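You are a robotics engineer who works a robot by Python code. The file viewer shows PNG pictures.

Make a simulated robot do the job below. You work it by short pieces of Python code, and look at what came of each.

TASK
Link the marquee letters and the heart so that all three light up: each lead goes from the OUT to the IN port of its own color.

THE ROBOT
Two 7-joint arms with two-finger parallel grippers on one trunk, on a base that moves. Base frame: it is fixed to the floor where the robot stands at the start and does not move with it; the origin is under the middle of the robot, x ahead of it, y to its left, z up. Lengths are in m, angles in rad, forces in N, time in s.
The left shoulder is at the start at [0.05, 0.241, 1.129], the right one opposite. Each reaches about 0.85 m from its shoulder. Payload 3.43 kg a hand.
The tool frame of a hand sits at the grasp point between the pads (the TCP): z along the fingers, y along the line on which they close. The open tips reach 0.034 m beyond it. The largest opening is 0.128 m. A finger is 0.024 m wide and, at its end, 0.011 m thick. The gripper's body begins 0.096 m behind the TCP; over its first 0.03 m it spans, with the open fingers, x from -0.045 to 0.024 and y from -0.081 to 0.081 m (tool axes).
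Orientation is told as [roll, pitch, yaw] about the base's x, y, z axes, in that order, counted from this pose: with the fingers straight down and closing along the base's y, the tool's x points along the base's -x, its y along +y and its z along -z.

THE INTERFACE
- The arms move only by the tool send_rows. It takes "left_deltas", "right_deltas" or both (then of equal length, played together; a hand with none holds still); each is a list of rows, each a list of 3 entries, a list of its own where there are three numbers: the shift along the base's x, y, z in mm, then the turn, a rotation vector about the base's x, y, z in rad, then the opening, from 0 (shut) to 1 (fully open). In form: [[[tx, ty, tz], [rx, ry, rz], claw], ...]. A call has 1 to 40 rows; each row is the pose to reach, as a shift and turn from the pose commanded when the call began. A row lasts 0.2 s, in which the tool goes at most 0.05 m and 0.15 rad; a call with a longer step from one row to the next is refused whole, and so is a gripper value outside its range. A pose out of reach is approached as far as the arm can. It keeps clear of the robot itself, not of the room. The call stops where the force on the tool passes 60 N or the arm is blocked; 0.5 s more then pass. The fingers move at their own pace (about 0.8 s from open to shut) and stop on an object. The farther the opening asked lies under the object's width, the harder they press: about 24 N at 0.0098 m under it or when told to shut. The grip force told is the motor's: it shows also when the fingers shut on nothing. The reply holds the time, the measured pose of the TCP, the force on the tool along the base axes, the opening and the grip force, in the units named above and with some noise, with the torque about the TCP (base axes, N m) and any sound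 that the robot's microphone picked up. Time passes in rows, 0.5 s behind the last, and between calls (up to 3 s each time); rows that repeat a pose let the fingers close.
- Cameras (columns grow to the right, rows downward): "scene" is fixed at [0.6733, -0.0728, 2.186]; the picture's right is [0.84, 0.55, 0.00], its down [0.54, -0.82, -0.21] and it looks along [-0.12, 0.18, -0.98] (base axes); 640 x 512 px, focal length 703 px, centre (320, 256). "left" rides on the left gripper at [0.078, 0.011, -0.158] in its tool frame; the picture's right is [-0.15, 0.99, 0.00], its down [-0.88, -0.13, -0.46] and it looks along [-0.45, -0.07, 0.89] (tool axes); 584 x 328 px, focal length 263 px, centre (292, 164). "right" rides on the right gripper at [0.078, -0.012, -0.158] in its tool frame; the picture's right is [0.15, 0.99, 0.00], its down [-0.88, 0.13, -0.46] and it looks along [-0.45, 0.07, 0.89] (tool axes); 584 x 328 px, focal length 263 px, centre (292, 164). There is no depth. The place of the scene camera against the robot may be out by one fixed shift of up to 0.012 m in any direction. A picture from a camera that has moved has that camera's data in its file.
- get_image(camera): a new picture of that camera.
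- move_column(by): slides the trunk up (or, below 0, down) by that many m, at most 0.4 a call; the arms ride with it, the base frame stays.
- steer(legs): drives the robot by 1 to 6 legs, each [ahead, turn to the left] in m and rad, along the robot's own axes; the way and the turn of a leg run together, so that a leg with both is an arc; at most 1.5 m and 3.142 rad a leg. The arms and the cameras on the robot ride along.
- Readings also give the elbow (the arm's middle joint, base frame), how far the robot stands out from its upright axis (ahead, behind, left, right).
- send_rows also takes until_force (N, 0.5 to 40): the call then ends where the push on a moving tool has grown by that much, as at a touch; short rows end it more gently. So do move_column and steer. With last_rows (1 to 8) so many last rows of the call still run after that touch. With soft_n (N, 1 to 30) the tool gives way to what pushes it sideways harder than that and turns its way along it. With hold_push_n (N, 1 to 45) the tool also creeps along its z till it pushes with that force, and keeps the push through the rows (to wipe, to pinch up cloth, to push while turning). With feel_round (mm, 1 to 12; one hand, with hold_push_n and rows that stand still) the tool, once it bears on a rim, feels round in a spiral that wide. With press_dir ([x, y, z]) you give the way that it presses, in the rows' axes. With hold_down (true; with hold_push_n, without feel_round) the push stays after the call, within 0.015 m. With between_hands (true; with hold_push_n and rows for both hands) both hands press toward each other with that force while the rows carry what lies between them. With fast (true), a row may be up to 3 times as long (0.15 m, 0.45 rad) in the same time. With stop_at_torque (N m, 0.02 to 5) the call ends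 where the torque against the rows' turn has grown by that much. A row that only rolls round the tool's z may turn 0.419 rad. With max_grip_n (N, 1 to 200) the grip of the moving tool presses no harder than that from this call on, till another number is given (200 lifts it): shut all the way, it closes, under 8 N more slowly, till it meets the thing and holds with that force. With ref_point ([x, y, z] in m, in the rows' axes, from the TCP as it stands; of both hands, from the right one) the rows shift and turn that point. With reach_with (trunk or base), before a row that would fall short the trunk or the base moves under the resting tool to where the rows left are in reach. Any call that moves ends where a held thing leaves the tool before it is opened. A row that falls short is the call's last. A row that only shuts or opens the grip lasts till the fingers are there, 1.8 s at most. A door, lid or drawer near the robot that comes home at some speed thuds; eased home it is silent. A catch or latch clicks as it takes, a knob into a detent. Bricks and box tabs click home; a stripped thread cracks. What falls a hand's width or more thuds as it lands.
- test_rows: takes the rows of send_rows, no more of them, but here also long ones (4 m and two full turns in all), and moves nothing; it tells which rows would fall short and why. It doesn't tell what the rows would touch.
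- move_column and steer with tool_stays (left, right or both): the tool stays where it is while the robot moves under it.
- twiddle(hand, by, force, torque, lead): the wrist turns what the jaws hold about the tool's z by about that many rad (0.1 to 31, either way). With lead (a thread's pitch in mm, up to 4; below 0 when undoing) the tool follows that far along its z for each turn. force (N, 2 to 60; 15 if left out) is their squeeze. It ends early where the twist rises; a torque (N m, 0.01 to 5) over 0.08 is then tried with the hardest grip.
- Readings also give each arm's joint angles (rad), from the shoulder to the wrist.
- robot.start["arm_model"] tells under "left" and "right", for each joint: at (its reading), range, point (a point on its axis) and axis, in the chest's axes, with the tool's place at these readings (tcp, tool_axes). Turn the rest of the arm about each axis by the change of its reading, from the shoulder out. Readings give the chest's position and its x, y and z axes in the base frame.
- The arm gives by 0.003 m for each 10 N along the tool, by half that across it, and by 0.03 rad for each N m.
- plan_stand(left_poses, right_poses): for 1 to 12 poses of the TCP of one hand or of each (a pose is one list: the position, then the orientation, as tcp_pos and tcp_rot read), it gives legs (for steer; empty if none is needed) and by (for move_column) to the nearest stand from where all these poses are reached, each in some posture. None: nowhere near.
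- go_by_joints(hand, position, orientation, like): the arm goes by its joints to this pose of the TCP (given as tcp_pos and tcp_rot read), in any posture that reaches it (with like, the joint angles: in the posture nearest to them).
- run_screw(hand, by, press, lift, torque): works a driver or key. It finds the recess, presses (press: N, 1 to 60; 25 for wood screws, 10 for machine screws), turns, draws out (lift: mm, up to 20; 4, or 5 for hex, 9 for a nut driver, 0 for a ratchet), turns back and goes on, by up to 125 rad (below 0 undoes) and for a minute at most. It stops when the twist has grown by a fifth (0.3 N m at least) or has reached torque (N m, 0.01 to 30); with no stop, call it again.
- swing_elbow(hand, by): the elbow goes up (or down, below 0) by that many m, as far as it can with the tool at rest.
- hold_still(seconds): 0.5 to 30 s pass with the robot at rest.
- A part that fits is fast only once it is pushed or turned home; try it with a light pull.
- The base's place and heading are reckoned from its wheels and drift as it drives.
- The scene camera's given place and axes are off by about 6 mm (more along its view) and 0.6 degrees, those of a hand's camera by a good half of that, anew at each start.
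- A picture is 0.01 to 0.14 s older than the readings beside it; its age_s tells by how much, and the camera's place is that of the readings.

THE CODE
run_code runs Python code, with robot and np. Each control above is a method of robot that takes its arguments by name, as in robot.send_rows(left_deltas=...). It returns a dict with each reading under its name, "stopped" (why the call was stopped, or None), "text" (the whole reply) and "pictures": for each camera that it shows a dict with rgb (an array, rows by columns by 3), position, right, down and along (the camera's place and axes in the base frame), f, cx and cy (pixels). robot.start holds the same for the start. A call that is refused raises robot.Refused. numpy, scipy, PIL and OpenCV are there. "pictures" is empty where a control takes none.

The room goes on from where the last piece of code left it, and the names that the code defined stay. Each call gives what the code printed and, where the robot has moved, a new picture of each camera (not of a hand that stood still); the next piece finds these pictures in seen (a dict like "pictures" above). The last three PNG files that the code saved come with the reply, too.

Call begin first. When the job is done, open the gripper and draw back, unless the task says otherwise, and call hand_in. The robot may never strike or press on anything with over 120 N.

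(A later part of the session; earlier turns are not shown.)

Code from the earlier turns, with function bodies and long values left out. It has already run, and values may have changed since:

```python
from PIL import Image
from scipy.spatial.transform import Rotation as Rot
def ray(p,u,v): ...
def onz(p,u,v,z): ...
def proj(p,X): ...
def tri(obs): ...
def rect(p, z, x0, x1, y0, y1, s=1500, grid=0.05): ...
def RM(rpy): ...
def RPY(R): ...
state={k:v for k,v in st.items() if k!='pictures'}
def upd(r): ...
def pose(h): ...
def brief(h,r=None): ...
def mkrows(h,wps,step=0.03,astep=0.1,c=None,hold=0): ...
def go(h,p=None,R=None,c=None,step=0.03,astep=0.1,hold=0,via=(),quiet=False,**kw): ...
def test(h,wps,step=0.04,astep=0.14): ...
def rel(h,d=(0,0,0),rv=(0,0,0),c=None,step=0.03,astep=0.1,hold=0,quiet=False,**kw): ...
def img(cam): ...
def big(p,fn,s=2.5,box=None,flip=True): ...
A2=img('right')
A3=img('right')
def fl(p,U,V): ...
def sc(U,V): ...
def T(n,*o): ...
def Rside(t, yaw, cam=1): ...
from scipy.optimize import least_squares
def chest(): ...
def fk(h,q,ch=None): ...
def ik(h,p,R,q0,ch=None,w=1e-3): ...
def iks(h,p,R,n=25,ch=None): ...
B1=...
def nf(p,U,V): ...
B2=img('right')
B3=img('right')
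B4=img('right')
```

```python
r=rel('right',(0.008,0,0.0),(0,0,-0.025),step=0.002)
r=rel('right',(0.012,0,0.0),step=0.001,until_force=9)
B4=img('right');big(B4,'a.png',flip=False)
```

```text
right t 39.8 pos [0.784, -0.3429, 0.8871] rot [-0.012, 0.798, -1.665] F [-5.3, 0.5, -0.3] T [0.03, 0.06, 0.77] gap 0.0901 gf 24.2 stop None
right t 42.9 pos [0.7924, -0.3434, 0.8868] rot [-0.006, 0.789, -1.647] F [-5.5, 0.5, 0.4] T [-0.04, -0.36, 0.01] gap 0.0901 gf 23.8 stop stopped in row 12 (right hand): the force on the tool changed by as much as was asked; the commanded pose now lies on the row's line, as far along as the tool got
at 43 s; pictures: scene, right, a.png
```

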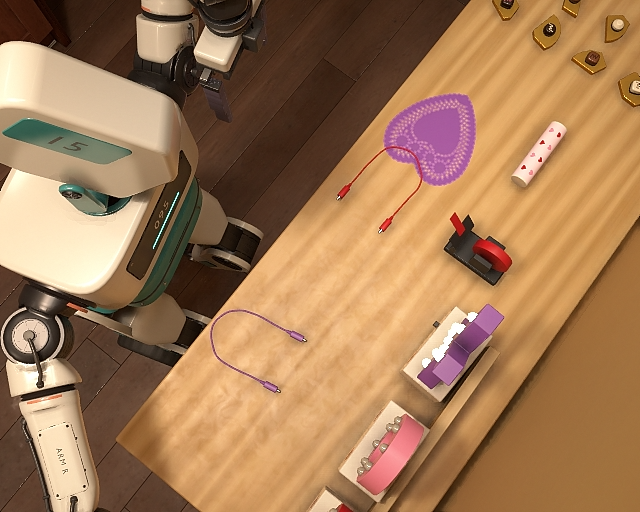

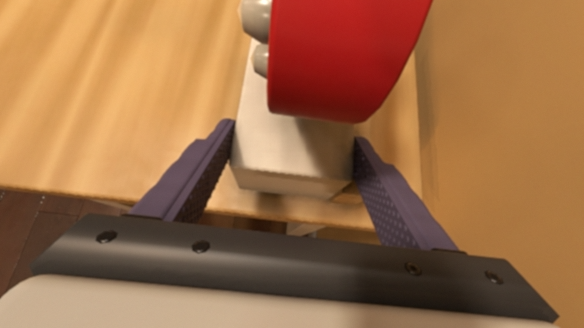

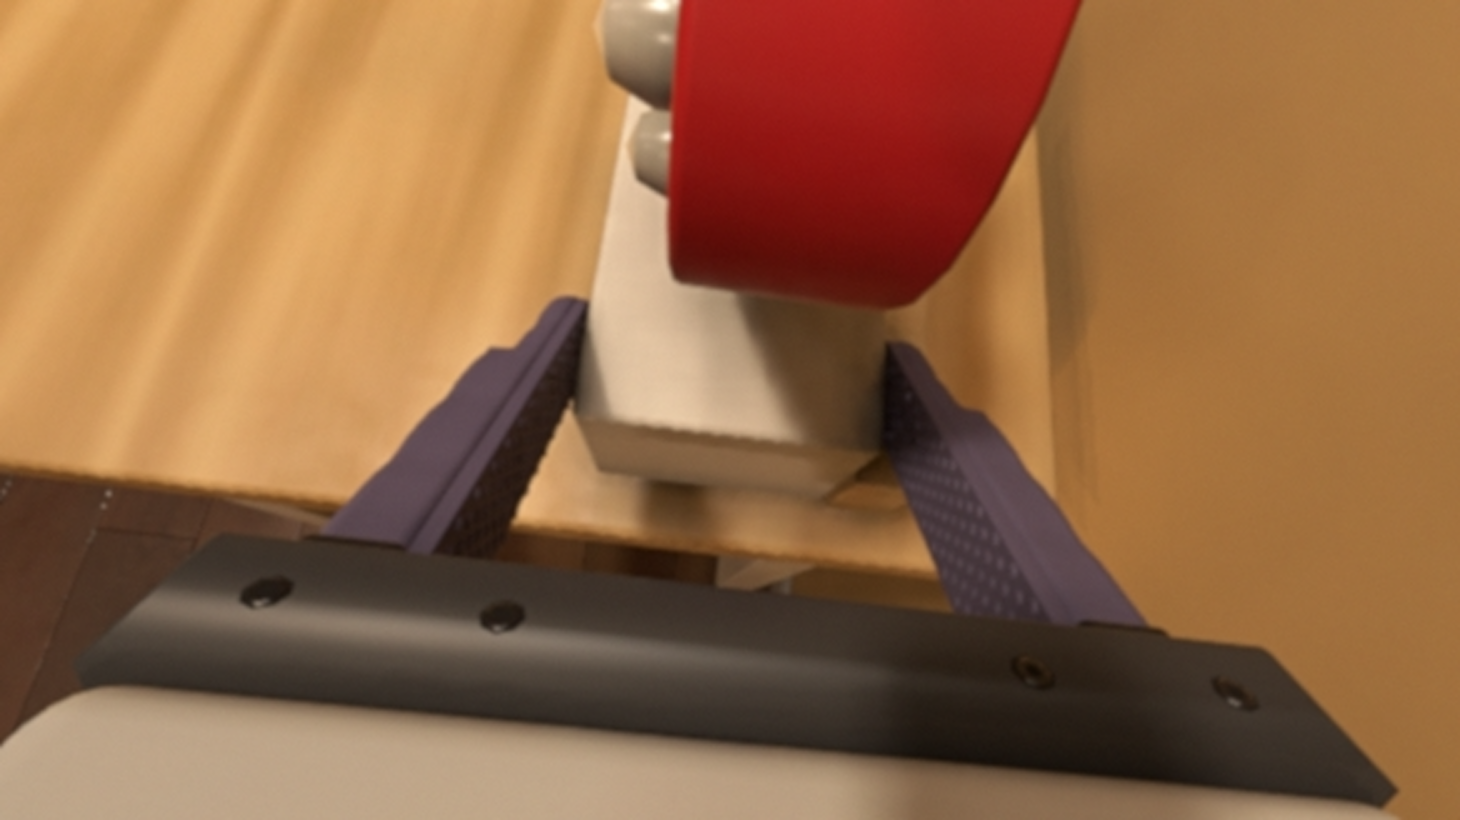

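```python
rel('right',(-0.002,0,-0.001),c=None)
rel('right',c=1.0,hold=4,max_grip_n=200)
B5=img('right');pH_rail=pose('right')
rel('right',(-0.005,-0.06,0.075),step=0.02)
B6=img('right');big(B6,'a.png',flip=False)
wps=[([0.62,-0.36,1.1],Rside(0.6,-0.3,1)),([0.58,-0.2,1.12],[0,-0.6,0.3])]
r=test('right',wps)
if 'every row' in r['text']:
    go('right',*wps[1],via=wps[:1])
    r=upd(robot.steer(legs=[[0,-0.21],[-0.02,0]]));brief('right');print(state['robot x, y, heading'])
```

```text
right t 44.1 pos [0.7915, -0.3428, 0.8856] rot [-0.004, 0.789, -1.649] F [4.1, -2.2, -0.8] T [0.01, -0.22, -0.01] gap 0.0901 gf 23.9 stop None
right t 46.7 pos [0.7928, -0.3432, 0.8871] rot [-0.022, 0.793, -1.662] F [-0.5, 0.2, 0.0] T [-0.01, 0.0, 0.02] gap 0.1281 gf 0.0 stop None
right t 47.7 pos [0.7863, -0.3817, 0.9345] rot [-0.02, 0.793, -1.662] F [0.2, -0.6, 0.5] T [0.02, -0.01, -0.04] gap 0.1281 gf 0.1 stop None
   >> right hand out of reach, approached as far as the arm can: row 4 (row 4: the arm is stretched; short by 0.016 m and 0.0 rad)
every row is in reach
right t 54.8 pos [0.5784, -0.2001, 1.1172] rot [-0.005, -0.604, 0.305] F [-0.5, -0.2, -0.6] T [0.03, 0.01, 0.03] gap 0.1281 gf 0.0 stop None
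right t 56.6 pos [0.5066, -0.284, 1.1188] rot [-0.002, -0.604, 0.088] F [-0.8, -0.2, -0.5] T [0.01, 0.0, 0.0] gap 0.1281 gf 0.1 stop None
[0.1417, -0.0003, -0.004]
at 57 s; pictures: scene, right, left, a.png
```

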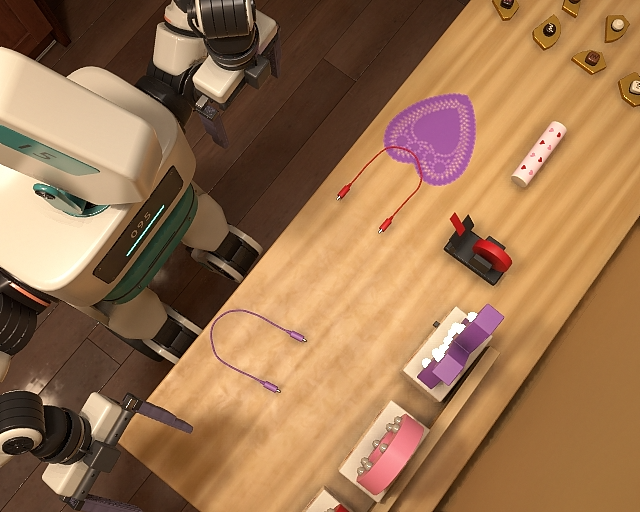

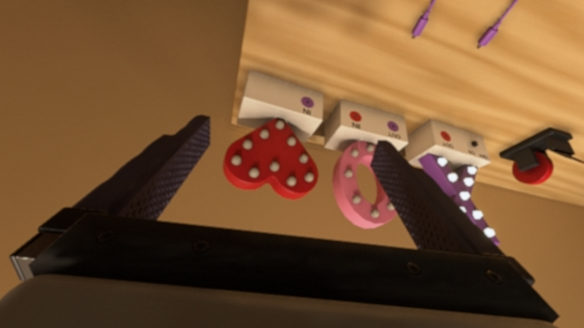

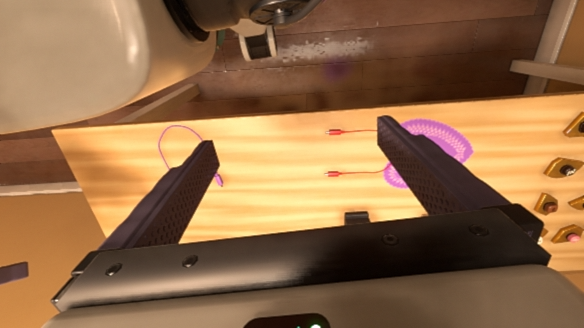

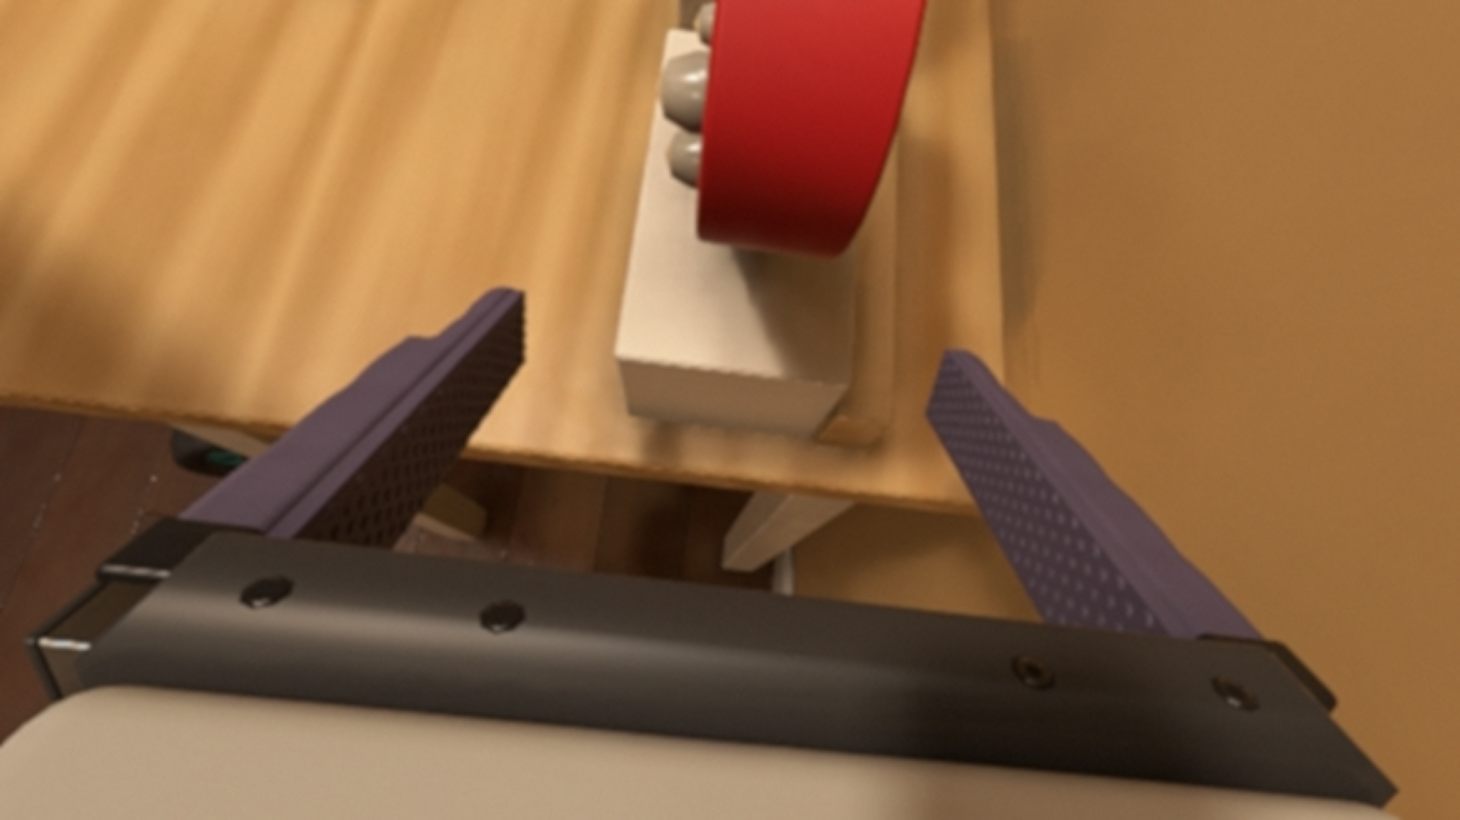

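```python
from scipy.ndimage import map_coordinates
def snap(h,n=2):
    robot.hold_still(seconds=0.5)
    ims=[];ps=[];Rs=[];cs=[]
    for i in range(n):
        r=robot.get_image(camera=h);p=r['pictures'][h];ims.append(p['rgb'].astype(np.float32));cs.append(p)
    p=dict(cs[-1]);p['f32']=np.mean(ims,0);p['rgb']=p['f32'].round().astype(np.uint8)
    for k in('position','right','down','along'): p[k]=np.mean([c[k] for c in cs],0)
    r=upd(robot.hold_still(seconds=0.5))
    p['tcp'],p['R']=pose(h);p['hand']=h
    return p
views=[]
for p,R in[([0.62,-0.2,0.92],[0,-0.6,0]),([0.66,-0.16,0.9],[0,-0.5,-0.08]),([0.64,-0.1,0.88],[0,-0.8,-0.3]),([0.66,-0.06,0.92],[0,-0.5,0.25]),([0.62,0.0,0.9],[0.25,-0.7,0.0])]:
    go('right',p,R)
    views.append(snap('right'))
big(views[1],'a.png');big(views[3],'b.png');big(views[4],'c.png')
print(state['right_joint angles'])
print({k:v for k,v in robot.get_image(camera='right').items() if k!='pictures'})
```

```text
right t 58.9 pos [0.6183, -0.2005, 0.9192] rot [-0.004, -0.598, 0.003] F [0.3, 0.1, -0.3] T [0.01, -0.02, 0.02] gap 0.1281 gf 0.1 stop None
right t 60.9 pos [0.6597, -0.1594, 0.8984] rot [0.003, -0.497, -0.081] F [0.2, -0.1, -0.3] T [0.01, -0.02, -0.01] gap 0.1281 gf 0.1 stop None
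right t 63.2 pos [0.6399, -0.1006, 0.8792] rot [0.003, -0.801, -0.309] F [0.3, 0.1, -0.3] T [0.03, -0.03, 0.0] gap 0.1281 gf 0.1 stop None
right t 66.0 pos [0.6604, -0.0584, 0.9209] rot [0.0, -0.498, 0.251] F [0.3, -0.4, 0.7] T [0.0, 0.01, -0.02] gap 0.1281 gf 0.0 stop None
right t 68.2 pos [0.6193, 0.0006, 0.8977] rot [0.251, -0.698, -0.005] F [0.8, -0.2, 0.0] T [-0.02, -0.01, 0.01] gap 0.1281 gf 0.1 stop None
[1.435, 0.447, -1.634, 2.084, -2.454, 1.335, -1.484]
{'stopped': None, 'text': 'taken', 'taken': ''}
at 69 s; pictures: scene, right, a.png, b.png, c.png
```

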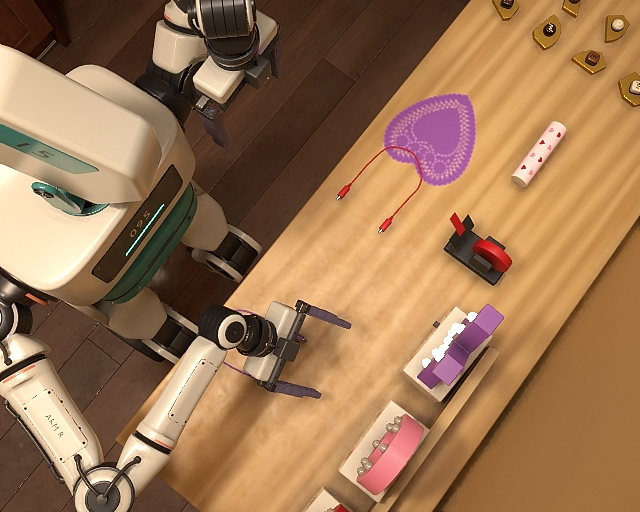

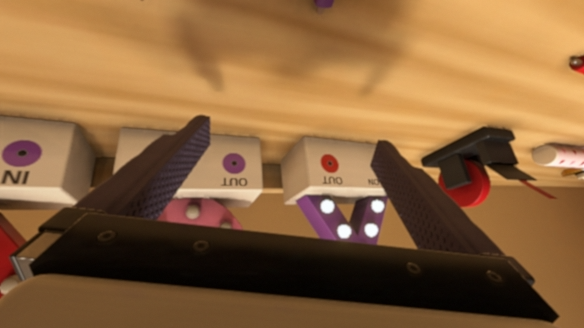

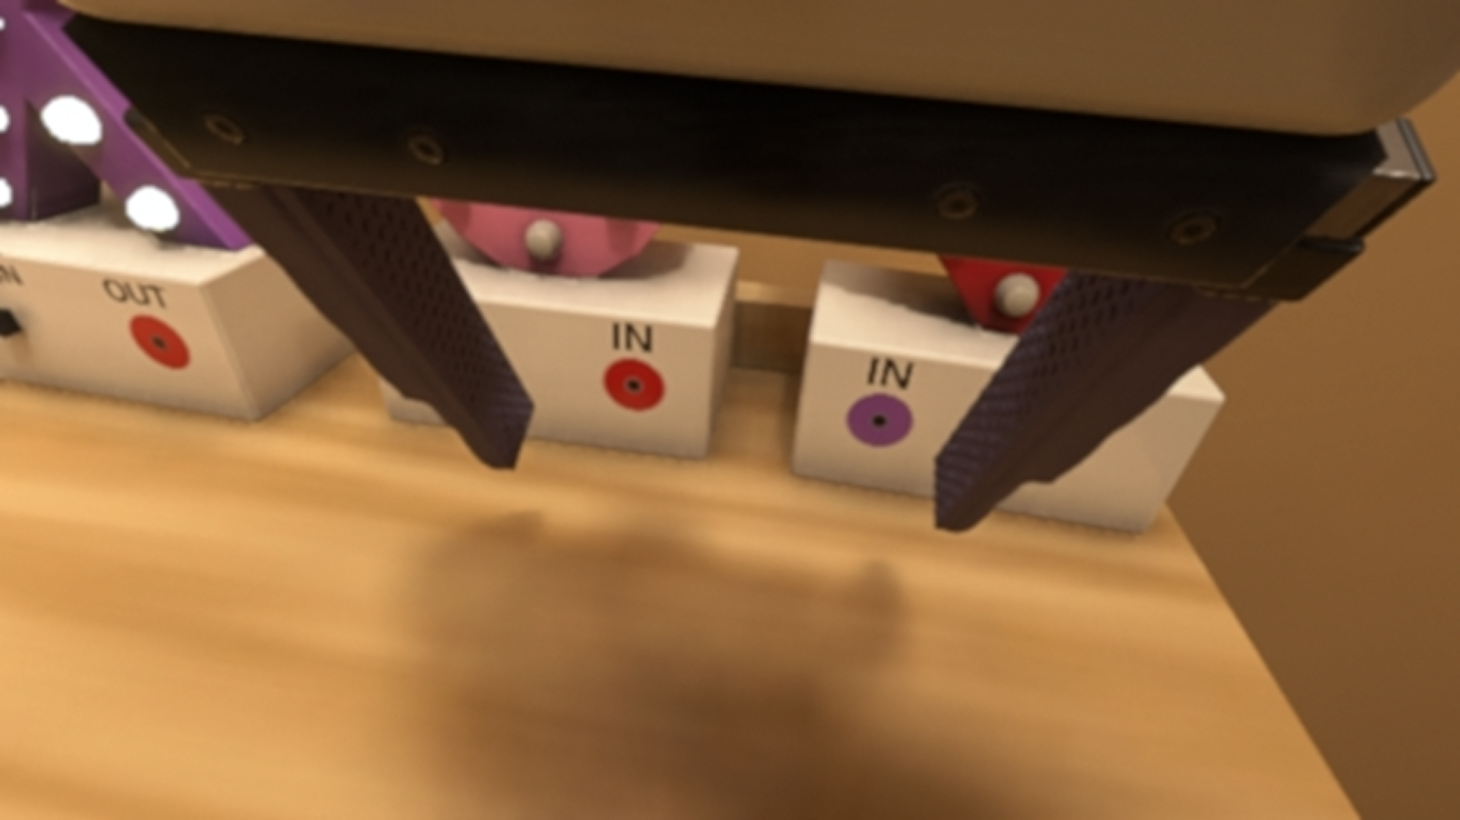

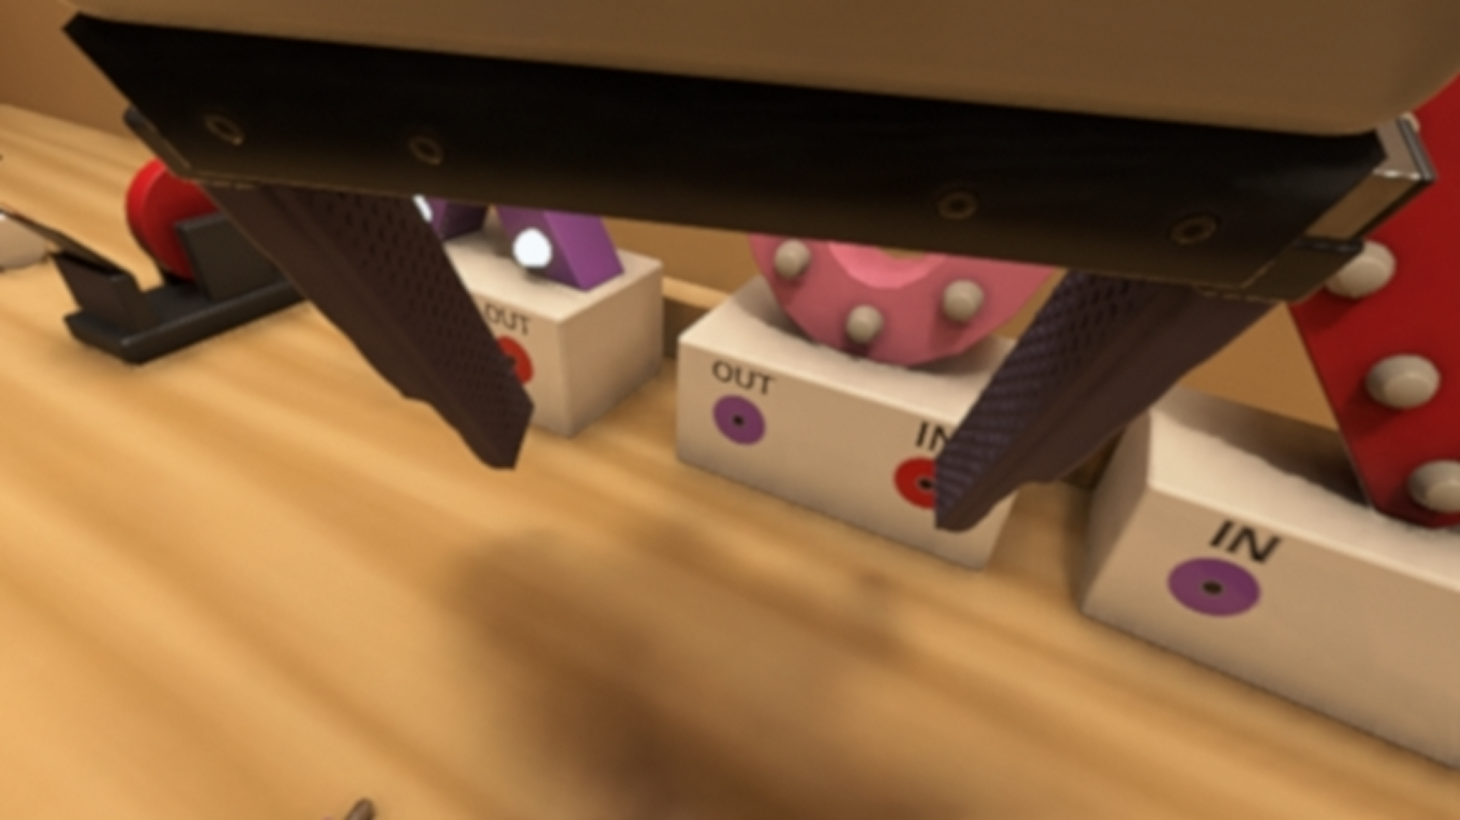

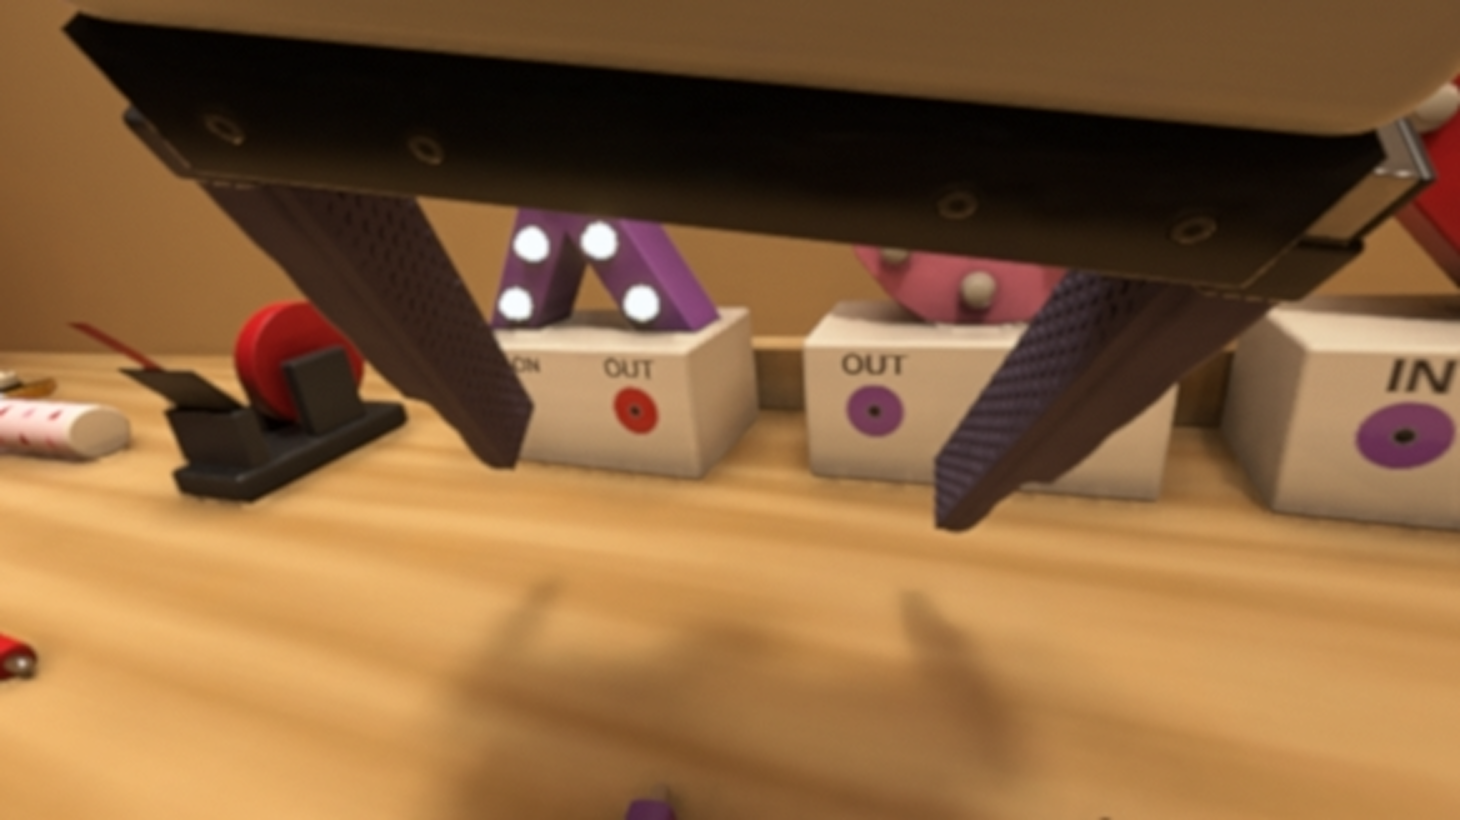

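```python
ports={'Xout':np.array([0.766,0.099,0.84]),'Oout':np.array([0.769,-0.026,0.84]),'Oin':np.array([0.763,-0.114,0.84]),'Hin':np.array([0.757,-0.217,0.84])}
yaws={'Xout':-0.13,'Oout':-0.07,'Oin':-0.07,'Hin':-0.077}
def onplane(p,u,v,X0,n):
    o,d=ray(p,u,v);return o+d*((X0-o)@n)/(d@n)
def disc(p,X0,yaw,r0=0.0145,dbg=False):
    n=np.array([np.cos(yaw),np.sin(yaw),0]);e1=np.array([-np.sin(yaw),np.cos(yaw),0]);e2=np.array([0,0,1.])
    im=p.get('f32',p['rgb'].astype(np.float32));G=im[...,1]
    C=X0.copy();res=None
    for it in range(4):
        uv=proj(p,C)
        if not(8<uv[0]<576 and 8<uv[1]<230): return None
        pts=[];w=0.007 if it<2 else 0.004
        for a in np.arange(0,2*np.pi,np.pi/24):
            rs=np.linspace(r0-w,r0+w,57);d=np.cos(a)*e1+np.sin(a)*e2
            UV=np.array([proj(p,C+r*d) for r in rs])
            if UV[:,0].min()<1 or UV[:,0].max()>582 or UV[:,1].min()<1: continue
            g=map_coordinates(G,[UV[:,1],UV[:,0]],order=1)
            lo,hi=np.median(g[:6]),np.median(g[-6:])
            if hi-lo<40 or hi<95: continue
            k=np.argmax(g>(lo+hi)/2)
            if k==0: continue
            rr=rs[k-1]+(rs[k]-rs[k-1])*((lo+hi)/2-g[k-1])/(g[k]-g[k-1])
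            pts.append([rr*np.cos(a),rr*np.sin(a)])
        if len(pts)<22: return None
        pts=np.array(pts)
        s=least_squares(lambda x:np.linalg.norm(pts-x[:2],axis=1)-x[2],[0,0,r0],loss='soft_l1',f_scale=2e-4)
        C=C+s.x[0]*e1+s.x[1]*e2;res=(proj(p,C),s.x[2],len(pts),np.std(s.fun))
    return res
obs=[]
for i,v in enumerate(views):
    for k in ports:
        d=disc(v,ports[k],yaws[k])
        if d: print(i,k,d[0],proj(v,ports[k]),round(d[1]*1000,2),d[2],round(d[3]*1000,2)); 
        if d and d[2]>=40 and d[3]<4e-4: obs.append((i,k,d[0]))
for k in ports: print(k,tri([(views[i],*uv) for i,kk,uv in obs if kk==k]))
for v in views: print(v['R'].T@(v['position']-v['tcp']),v['R'].T@v['along'],v['R'].T@v['right'])
```

```text
0 Xout [498.1736 190.2897] [496.3888 190.4846] 13.65 48 0.16
0 Oin [346.88   168.9477] [347.7383 169.1996] 13.52 48 0.18
0 Hin [265.4068 153.2751] [270.7157 156.4138] 13.95 48 0.21
1 Xout [519.4453 190.4513] [517.402  190.5657] 13.65 48 0.11
1 Oin [329.8821 173.3314] [331.0643 173.5767] 13.58 48 0.16
2 Xout [517.6788 170.2982] [517.2357 171.1746] 13.74 48 0.08
2 Oin [302.8886 161.9907] [305.327 162.639] 13.5 48 0.15
3 Xout [378.2696 183.3191] [376.9239 182.9342] 13.62 27 0.09
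3 Oout [287.9576 159.3186] [287.8454 158.7576] 13.62 48 0.11
3 Oin [213.4388 134.0174] [214.7503 134.3233] 13.38 28 0.13
4 Xout [329.2128 163.1237] [329.7229 162.2825] 13.47 48 0.1
4 Oout [233.5895 162.9859] [235.2908 161.6402] 13.65 48 0.11
Xout (array([0.7613, 0.0965, 0.8421]), [array([-0.266 ,  0.0666]), array([-0.2553, -0.4558]), array([-0.1711,  1.4432]), array([ 0.4107, -0.7442])])
Oout (array([ 0.7635, -0.028 ,  0.8444]), [array([-0.3065, -0.3955]), array([0.4033, 0.3111])])
Oin (array([ 0.7607, -0.116 ,  0.8408]), [array([-0.0874, -0.2004]), array([-0.2484, -0.3985]), array([0.368, 0.609])])
Hin (array([ 0.3869, -0.208 ,  1.0517]), [array([-0.0092,  0.0065])])
[ 0.0793 -0.0107 -0.158 ] [-0.4519  0.0665  0.8896] [0.1466 0.9892 0.0005]
[ 0.0773 -0.0112 -0.159 ] [-0.4524  0.0677  0.8892] [ 0.1457  0.9893 -0.0013]
[ 0.077  -0.0121 -0.1573] [-0.4498  0.0677  0.8905] [ 0.146   0.9893 -0.0014]
[ 0.0761 -0.011  -0.1585] [-0.4498  0.0685  0.8905] [ 0.1454  0.9894 -0.0026]
[ 0.076  -0.0114 -0.159 ] [-0.4515  0.0659  0.8899] [0.1462 0.9892 0.001 ]
at 69 s; pictures: none, as the robot has not moved
```

```python
for n,U,V in[('tip',488,139),('shoulder',463,137),('rear',398,139),('side1',430,120),('side2',430,156),('relief',372,142),('pin1',472,130),('pin2',472,149)]:
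    print(n,onz(*nf(B2,U,V),0.8095))
r=test('right',[([0.55,0.015,0.89],[0,-0.5,0]),([0.54,0.013,0.84],[0,-0.5,0.05])])
go('right',[0.55,0.015,0.89],[0,-0.5,0.0],c=0.35)
C1=snap('right');big(C1,'a.png')
print(state['right_joint angles'],state['right_elbow'])
```

```text
tip [ 0.5931 -0.0949  0.8095]
shoulder [ 0.5827 -0.0941  0.8095]
rear [ 0.5561 -0.0959  0.8095]
side1 [ 0.5684 -0.0856  0.8095]
side2 [ 0.5698 -0.1043  0.8095]
relief [ 0.5458 -0.0977  0.8095]
pin1 [ 0.5862 -0.0903  0.8095]
pin2 [ 0.5868 -0.1003  0.8095]
every row is in reach
right t 70.6 pos [0.5515, 0.0147, 0.8933] rot [0.005, -0.5, 0.004] F [-0.3, -0.1, -0.6] T [-0.01, 0.03, 0.01] gap 0.0453 gf 0.0 stop None
[1.48, 0.197, -1.595, 2.03, -2.155, 1.686, -1.349] [0.4961, -0.2838, 1.1045]
at 72 s; pictures: scene, right, a.png
```

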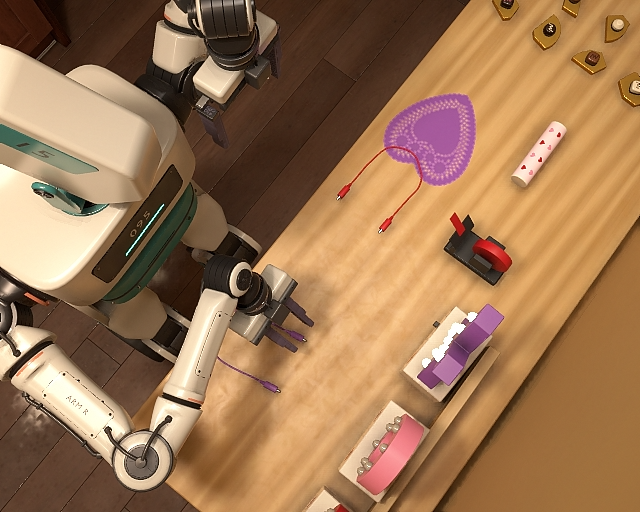

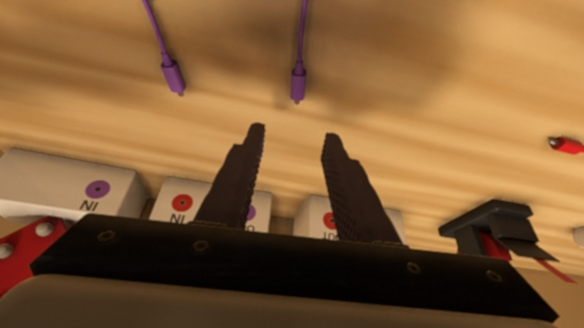

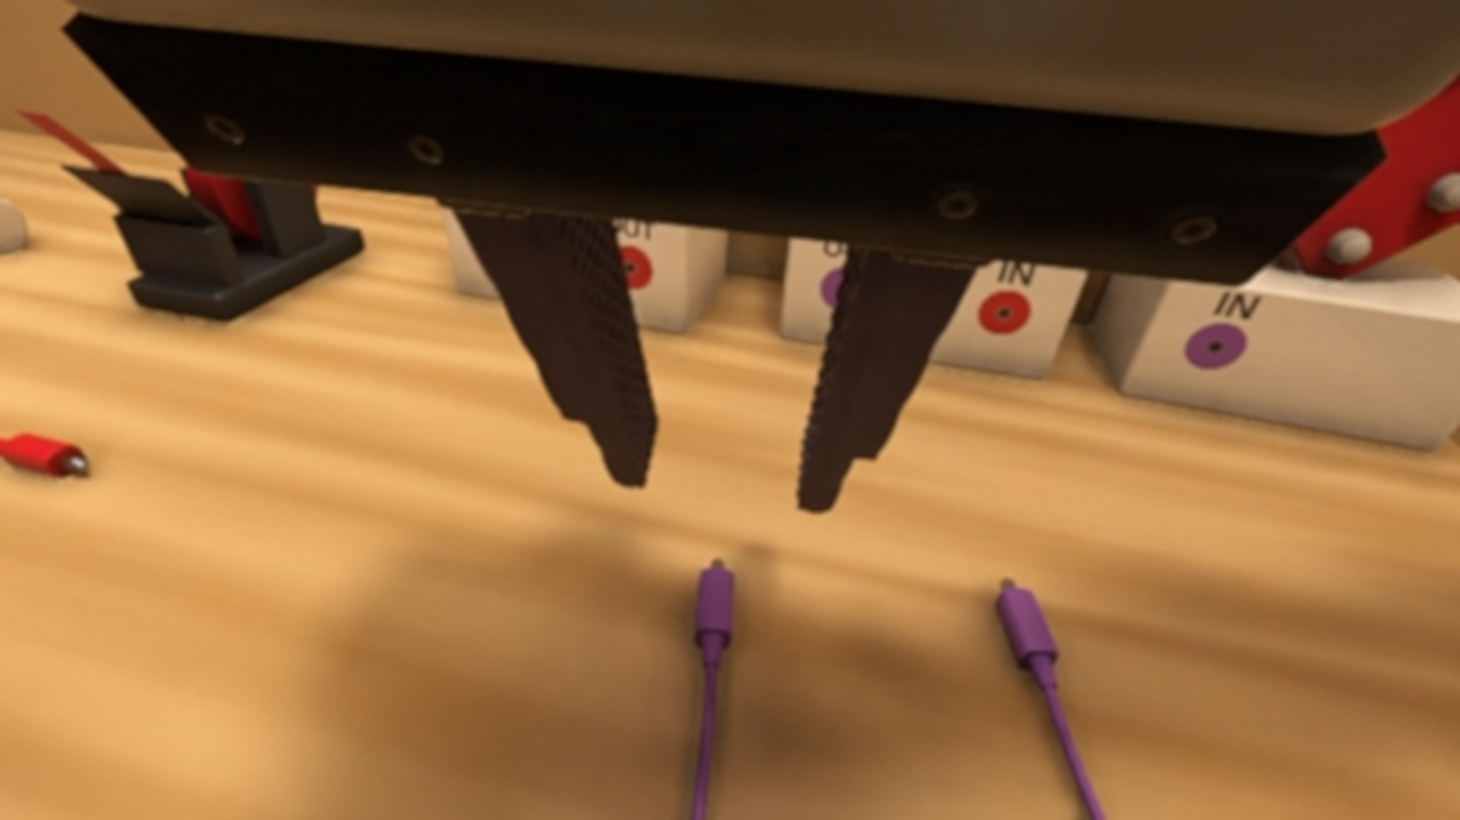

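```python
def nomcam(h):
    s=1 if h=='right' else -1
    al=np.array([-0.4510,0.0672*s,0.8900]);al/=np.linalg.norm(al)
    ri=np.array([0.1460*s,0.9893,0.0]);ri-=al*(ri@al);ri/=np.linalg.norm(ri)
    return dict(position=np.array([0.0775,-0.0113*s,-0.158]),along=al,right=ri,down=np.cross(al,ri),f=262.6,cx=292.,cy=164.)
NC=nomcam('right')
def tofl(uv): return np.array([1459.5-(uv[0]+.5)*2.5,819.5-(uv[1]+.5)*2.5])
fo=[(1,1,.1277,514,467),(-1,1,.1277,533,405),(1,-1,.1277,937,527),(-1,-1,.1277,937,458),(1,1,.0453,643,486),(-1,1,.0453,658,420),(1,-1,.0453,798,506)]
for sx,sy,g,U,V in fo:
    _,u,v=fl(None,U,V)
    print(tofl(proj(NC,[sx*0.012,sy*g/2,0.034])),(U,V),onplane(NC,u,v,np.array([0,0,0.034]),np.array([0,0,1.])))
Image.fromarray(rect(C1,0.8095,0.48,0.62,-0.12,0.05,s=7000,grid=0.01)).save('a.png')
print(tri([fl(C1,1007,581),nf(B2,488,139),nf(B1,546,106)]))
print(tri([fl(C1,1038,661),nf(B2,398,139),nf(B1,481,107)]))
```

```text
[521.6801 472.5121] (514, 467) [0.0106 0.0668 0.034 ]
[542.6736 405.1588] (533, 405) [-0.0116  0.067   0.034 ]
[933.898  530.6404] (937, 527) [ 0.0107 -0.0648  0.034 ]
[934.278  457.4753] (937, 458) [-0.0119 -0.0647  0.034 ]
[650.8606 490.7283] (643, 486) [0.0108 0.0254 0.034 ]
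[665.5779 421.5782] (658, 420) [-0.0122  0.0252  0.034 ]
[797.0316 511.3404] (798, 506) [ 0.0103 -0.0228  0.034 ]
(array([ 0.5917, -0.0926,  0.8077]), [array([0.3249, 0.394 ]), array([-0.8371, -0.5785]), array([0.4197, 0.6785])])
(array([ 0.5556, -0.095 ,  0.8092]), [array([-0.0168, -0.0434]), array([-0.3634, -0.4866]), array([0.2762, 0.3584])])
at 72 s; pictures: a.png
```

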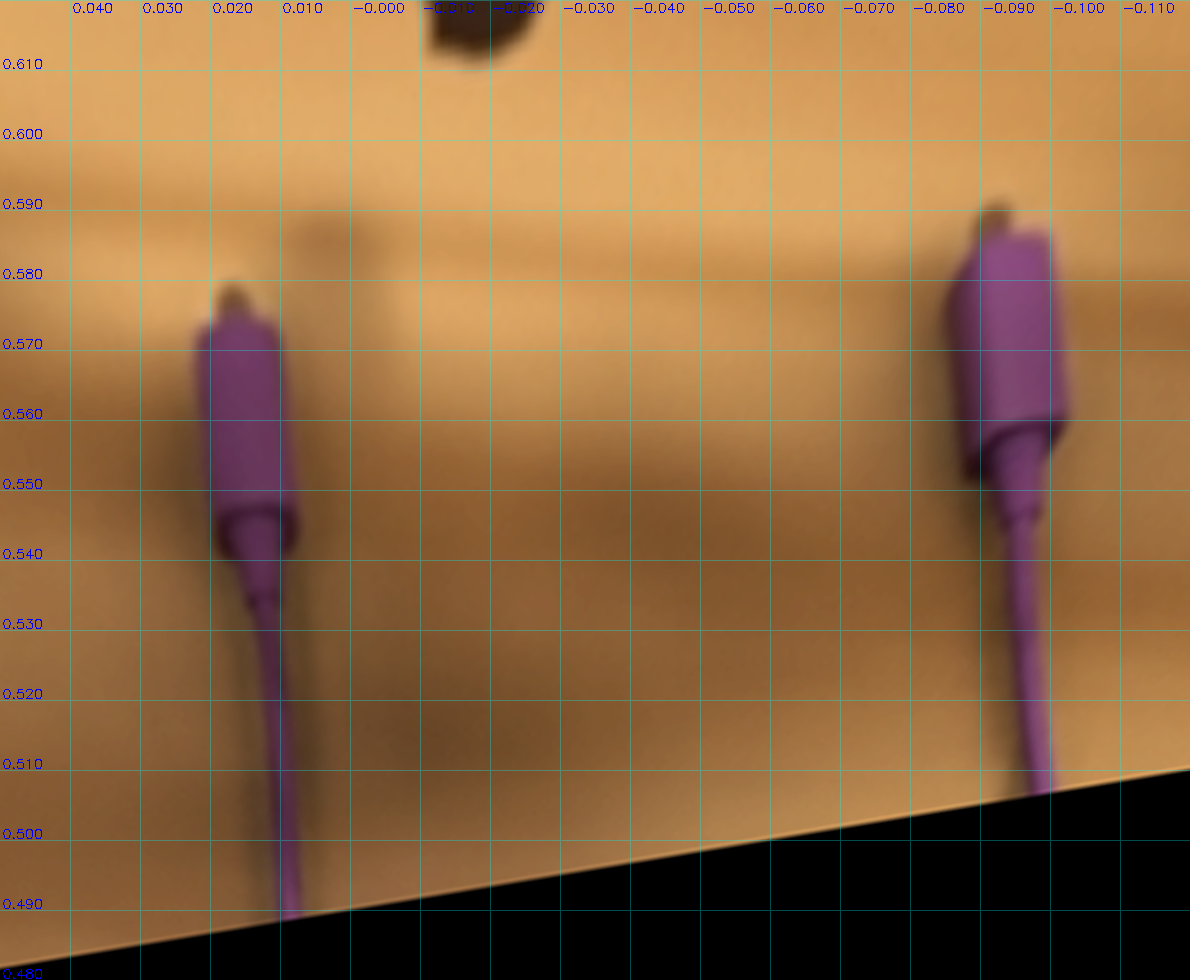

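```python
for i in range(5):
    p=img('right');r=upd(robot.hold_still(seconds=0.5));print(p['position'],p['along'],r['right_tcp_pos'],r['right_tcp_rot'],r['time'])
def servo(h,p,R,n=2,tol=0.0005,**kw):
    R=RM(R) if np.ndim(R)==1 else R
    go(h,p,R,hold=1,quiet=True,**kw)
    for i in range(n):
        a,B=pose(h);e=np.array(p)-a;rv=Rot.from_matrix(R@B.T).as_rotvec()
        if np.linalg.norm(e)<tol and np.linalg.norm(rv)<0.006: break
        rel(h,e*0.8,rv*0.8,hold=1,quiet=True)
    brief(h)
servo('right',[0.543,0.0121,0.86],[0,-0.35,0.10],c=0.25)
C2=snap('right');big(C2,'a.png',5,(200,60,400,220))
Image.fromarray(rect(C2,0.8095,0.50,0.62,-0.04,0.06,s=8000,grid=0.01)).save('b.png')
print(state['right_joint angles'],state['right_elbow'])
```

```text
[0.4082 0.0015 0.9958] [ 0.8216  0.076  -0.565 ] [0.5516, 0.0147, 0.8933] [0.005, -0.5, 0.004] 72.1
[0.4082 0.0015 0.9958] [ 0.8216  0.0759 -0.565 ] [0.5516, 0.0147, 0.8933] [0.005, -0.5, 0.004] 72.7
[0.4082 0.0015 0.9958] [ 0.8216  0.0759 -0.5651] [0.5516, 0.0147, 0.8933] [0.005, -0.5, 0.004] 73.2
[0.4082 0.0015 0.9958] [ 0.8216  0.0759 -0.565 ] [0.5516, 0.0147, 0.8933] [0.005, -0.5, 0.004] 73.7
[0.4082 0.0015 0.9958] [ 0.8216  0.076  -0.565 ] [0.5516, 0.0147, 0.8933] [0.005, -0.5, 0.004] 74.2
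right t 76.0 pos [0.5436, 0.0102, 0.8588] rot [-0.004, -0.349, 0.107] F [0.0, -0.8, 0.6] T [0.03, 0.0, 0.01] gap 0.0324 gf 0.1 stop None
[1.429, 0.243, -1.606, 1.974, -2.073, 1.583, -1.518] [0.4933, -0.2959, 1.0874]
at 77 s; pictures: scene, right, a.png, b.png
```

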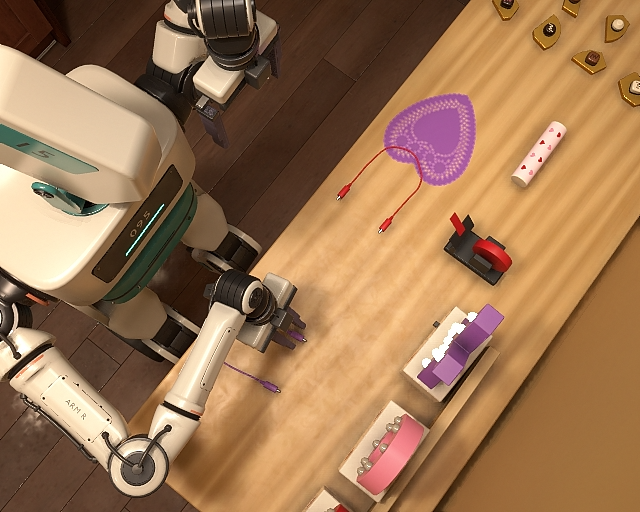

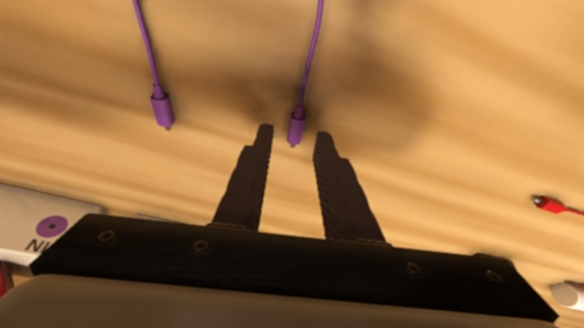

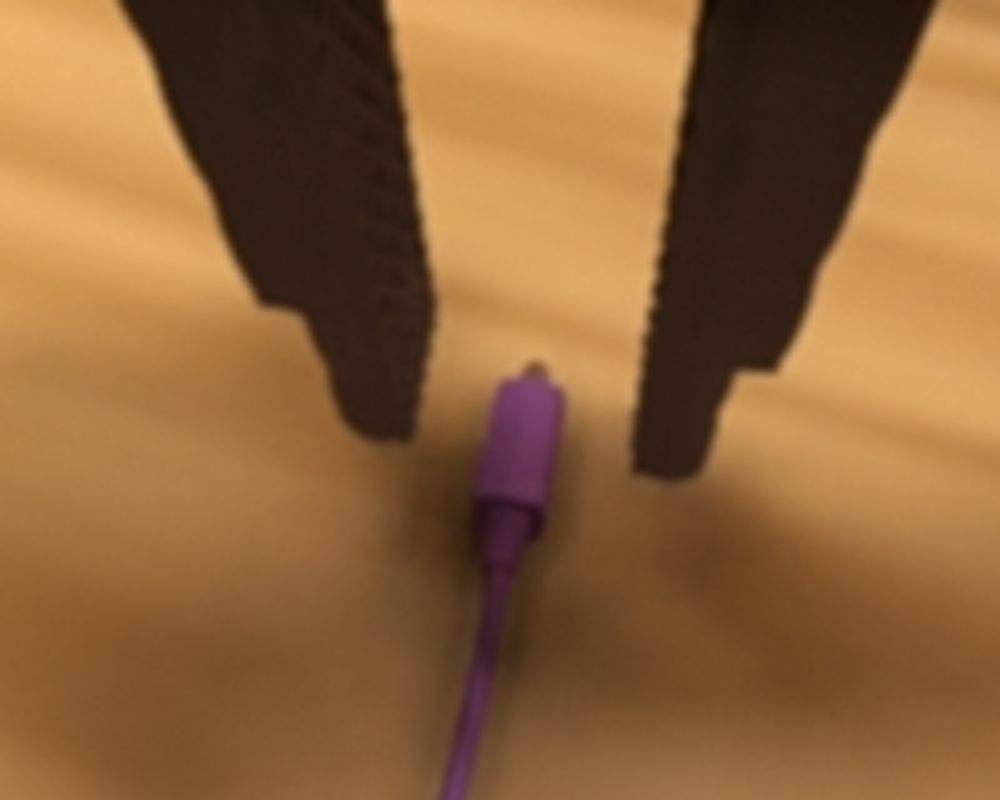

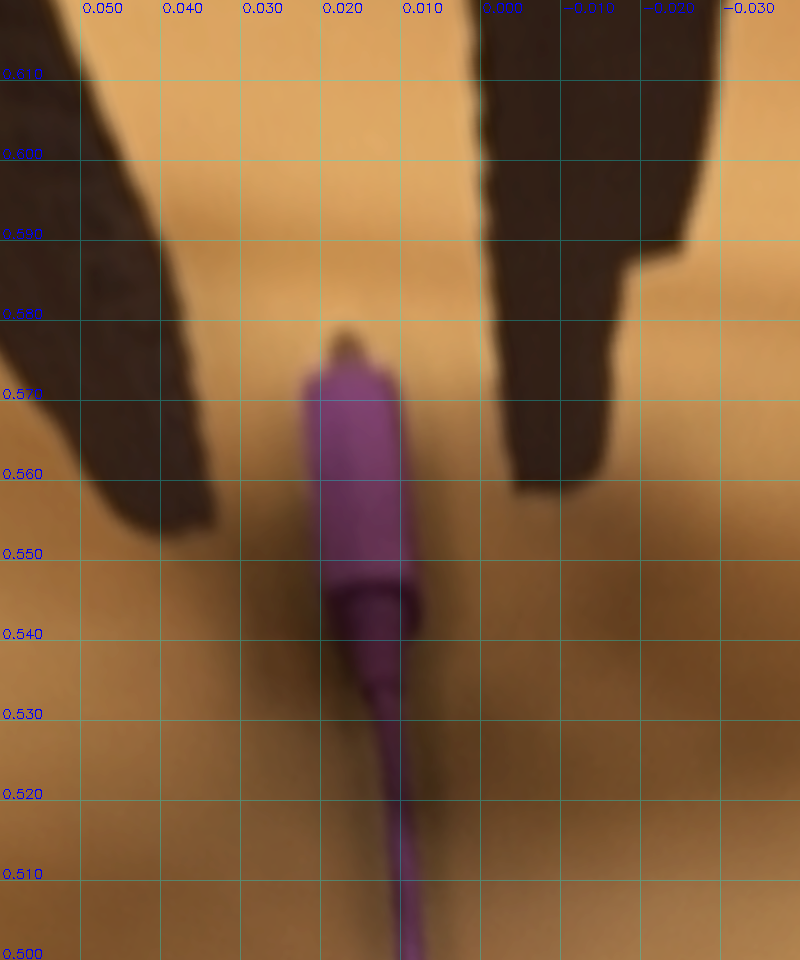

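```python
def watch(h,n=3,dt=0.5):
    for i in range(n):
        r=upd(robot.hold_still(seconds=dt));print('  ',r['time'],r[h+'_tcp_pos'],r[h+'_tcp_rot'],r[h+'_ft_force'],r['chest position'])
watch('right',3)
rel('right',(0,0.001,0));watch('right',3)
rel('right',(0,0.001,0));watch('right',3)
rel('right',(0,0,-0.005));watch('right',3)
rel('right',(0,0,0.001));watch('right',3)
```

```text
77.5 [0.5434, 0.0105, 0.8588] [-0.002, -0.349, 0.107] [0.1, 0.0, -0.1] [0.1391, 0.0025, 1.1303]
   78.0 [0.5434, 0.0105, 0.8588] [-0.002, -0.349, 0.107] [-1.2, 0.1, -0.1] [0.1391, 0.0025, 1.1303]
   78.6 [0.5434, 0.0105, 0.8588] [-0.002, -0.349, 0.107] [-0.1, -0.6, 0.2] [0.1391, 0.0025, 1.1303]
right t 78.9 pos [0.5435, 0.0124, 0.8596] rot [-0.002, -0.349, 0.107] F [-0.3, -0.4, -0.9] T [0.0, 0.01, 0.04] gap 0.0324 gf 0.2 stop None
   79.4 [0.5436, 0.0124, 0.8597] [-0.002, -0.349, 0.107] [-0.3, 0.4, 0.7] [0.1391, 0.0025, 1.1303]
   79.9 [0.5436, 0.0124, 0.8597] [-0.002, -0.349, 0.107] [0.8, -0.1, -0.2] [0.1391, 0.0025, 1.1303]
   80.4 [0.5436, 0.0123, 0.8596] [-0.002, -0.349, 0.107] [0.3, 0.2, -0.8] [0.1391, 0.0025, 1.1303]
right t 80.9 pos [0.5434, 0.0134, 0.8606] rot [-0.002, -0.349, 0.107] F [-1.1, -0.5, -0.6] T [-0.02, 0.0, -0.04] gap 0.0324 gf 0.0 stop None
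   81.4 [0.5434, 0.0134, 0.8605] [-0.002, -0.349, 0.107] [0.0, 0.3, -0.2] [0.1391, 0.0025, 1.1303]
   81.9 [0.5434, 0.0134, 0.8605] [-0.002, -0.349, 0.107] [0.7, 1.0, 0.5] [0.1391, 0.0025, 1.1303]
   82.4 [0.5434, 0.0134, 0.8605] [-0.002, -0.349, 0.107] [0.2, -0.1, 0.2] [0.1391, 0.0025, 1.1303]
right t 82.9 pos [0.5425, 0.0138, 0.8571] rot [-0.004, -0.349, 0.107] F [0.7, -0.2, 0.6] T [0.02, -0.03, 0.01] gap 0.0324 gf 0.1 stop None
   83.4 [0.5424, 0.014, 0.8572] [-0.002, -0.349, 0.107] [0.1, -0.7, -0.4] [0.1391, 0.0025, 1.1303]
   83.9 [0.5425, 0.0125, 0.8546] [-0.002, -0.349, 0.107] [0.4, 0.6, -0.8] [0.1391, 0.0025, 1.1303]
   84.4 [0.5425, 0.0125, 0.8547] [-0.002, -0.349, 0.107] [-0.1, -0.6, -0.6] [0.1391, 0.0025, 1.1303]
right t 84.8 pos [0.5422, 0.013, 0.8552] rot [-0.002, -0.349, 0.107] F [0.2, 0.4, -0.1] T [0.02, 0.02, 0.01] gap 0.0324 gf 0.1 stop None
   85.3 [0.5422, 0.013, 0.8552] [-0.002, -0.349, 0.107] [0.3, -0.2, -0.5] [0.1391, 0.0025, 1.1303]
   85.8 [0.5422, 0.013, 0.8552] [-0.002, -0.349, 0.107] [-0.2, -0.5, -0.2] [0.1391, 0.0025, 1.1303]
   86.3 [0.5422, 0.013, 0.8552] [-0.002, -0.349, 0.107] [0.3, -0.1, 0.4] [0.1391, 0.0025, 1.1303]
at 86 s; pictures: scene, right
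```

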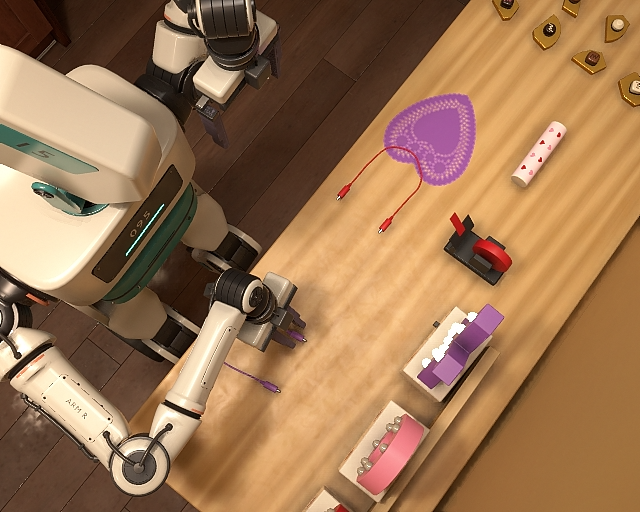

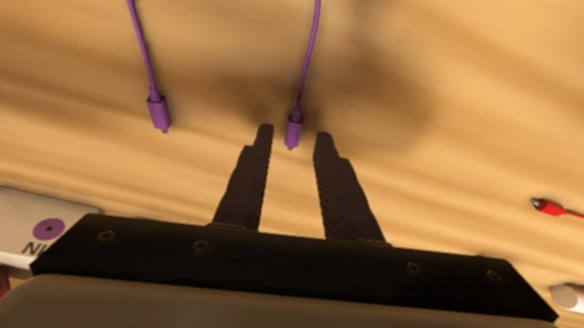

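```python
def settle(h,t=1.5):
    upd(robot.hold_still(seconds=t))
def servo(h,p,R,n=3,tol=0.0008,**kw):
    R=RM(R) if np.ndim(R)==1 else R
    go(h,p,R,quiet=True,**kw);settle(h)
    for i in range(n):
        a,B=pose(h);e=np.array(p)-a;rv=Rot.from_matrix(R@B.T).as_rotvec()
        if np.linalg.norm(e)<tol and np.linalg.norm(rv)<0.012: break
        rel(h,e*0.7,rv*0.7 if np.linalg.norm(rv)>0.008 else (0,0,0),quiet=True);settle(h)
    brief(h)
r=rel('right',(0.0005,-0.0007,-0.02),step=0.001,until_force=3)
watch('right',3)
C3=snap('right');big(C3,'a.png',5,(200,60,400,220))
```

```text
right t 90.8 pos [0.5432, 0.0131, 0.8368] rot [-0.002, -0.349, 0.107] F [0.0, -0.5, 1.4] T [0.03, 0.01, -0.01] gap 0.0319 gf 0.0 stop None
   91.3 [0.5432, 0.0131, 0.8368] [-0.002, -0.349, 0.107] [0.8, 0.5, 1.2] [0.1391, 0.0025, 1.1303]
   91.9 [0.5432, 0.0131, 0.8368] [-0.002, -0.349, 0.107] [0.1, 0.9, 0.6] [0.1391, 0.0025, 1.1303]
   92.4 [0.5432, 0.013, 0.8368] [-0.002, -0.349, 0.107] [0.7, 0.8, 0.7] [0.139, 0.0025, 1.1303]
at 93 s; pictures: scene, right, a.png
```

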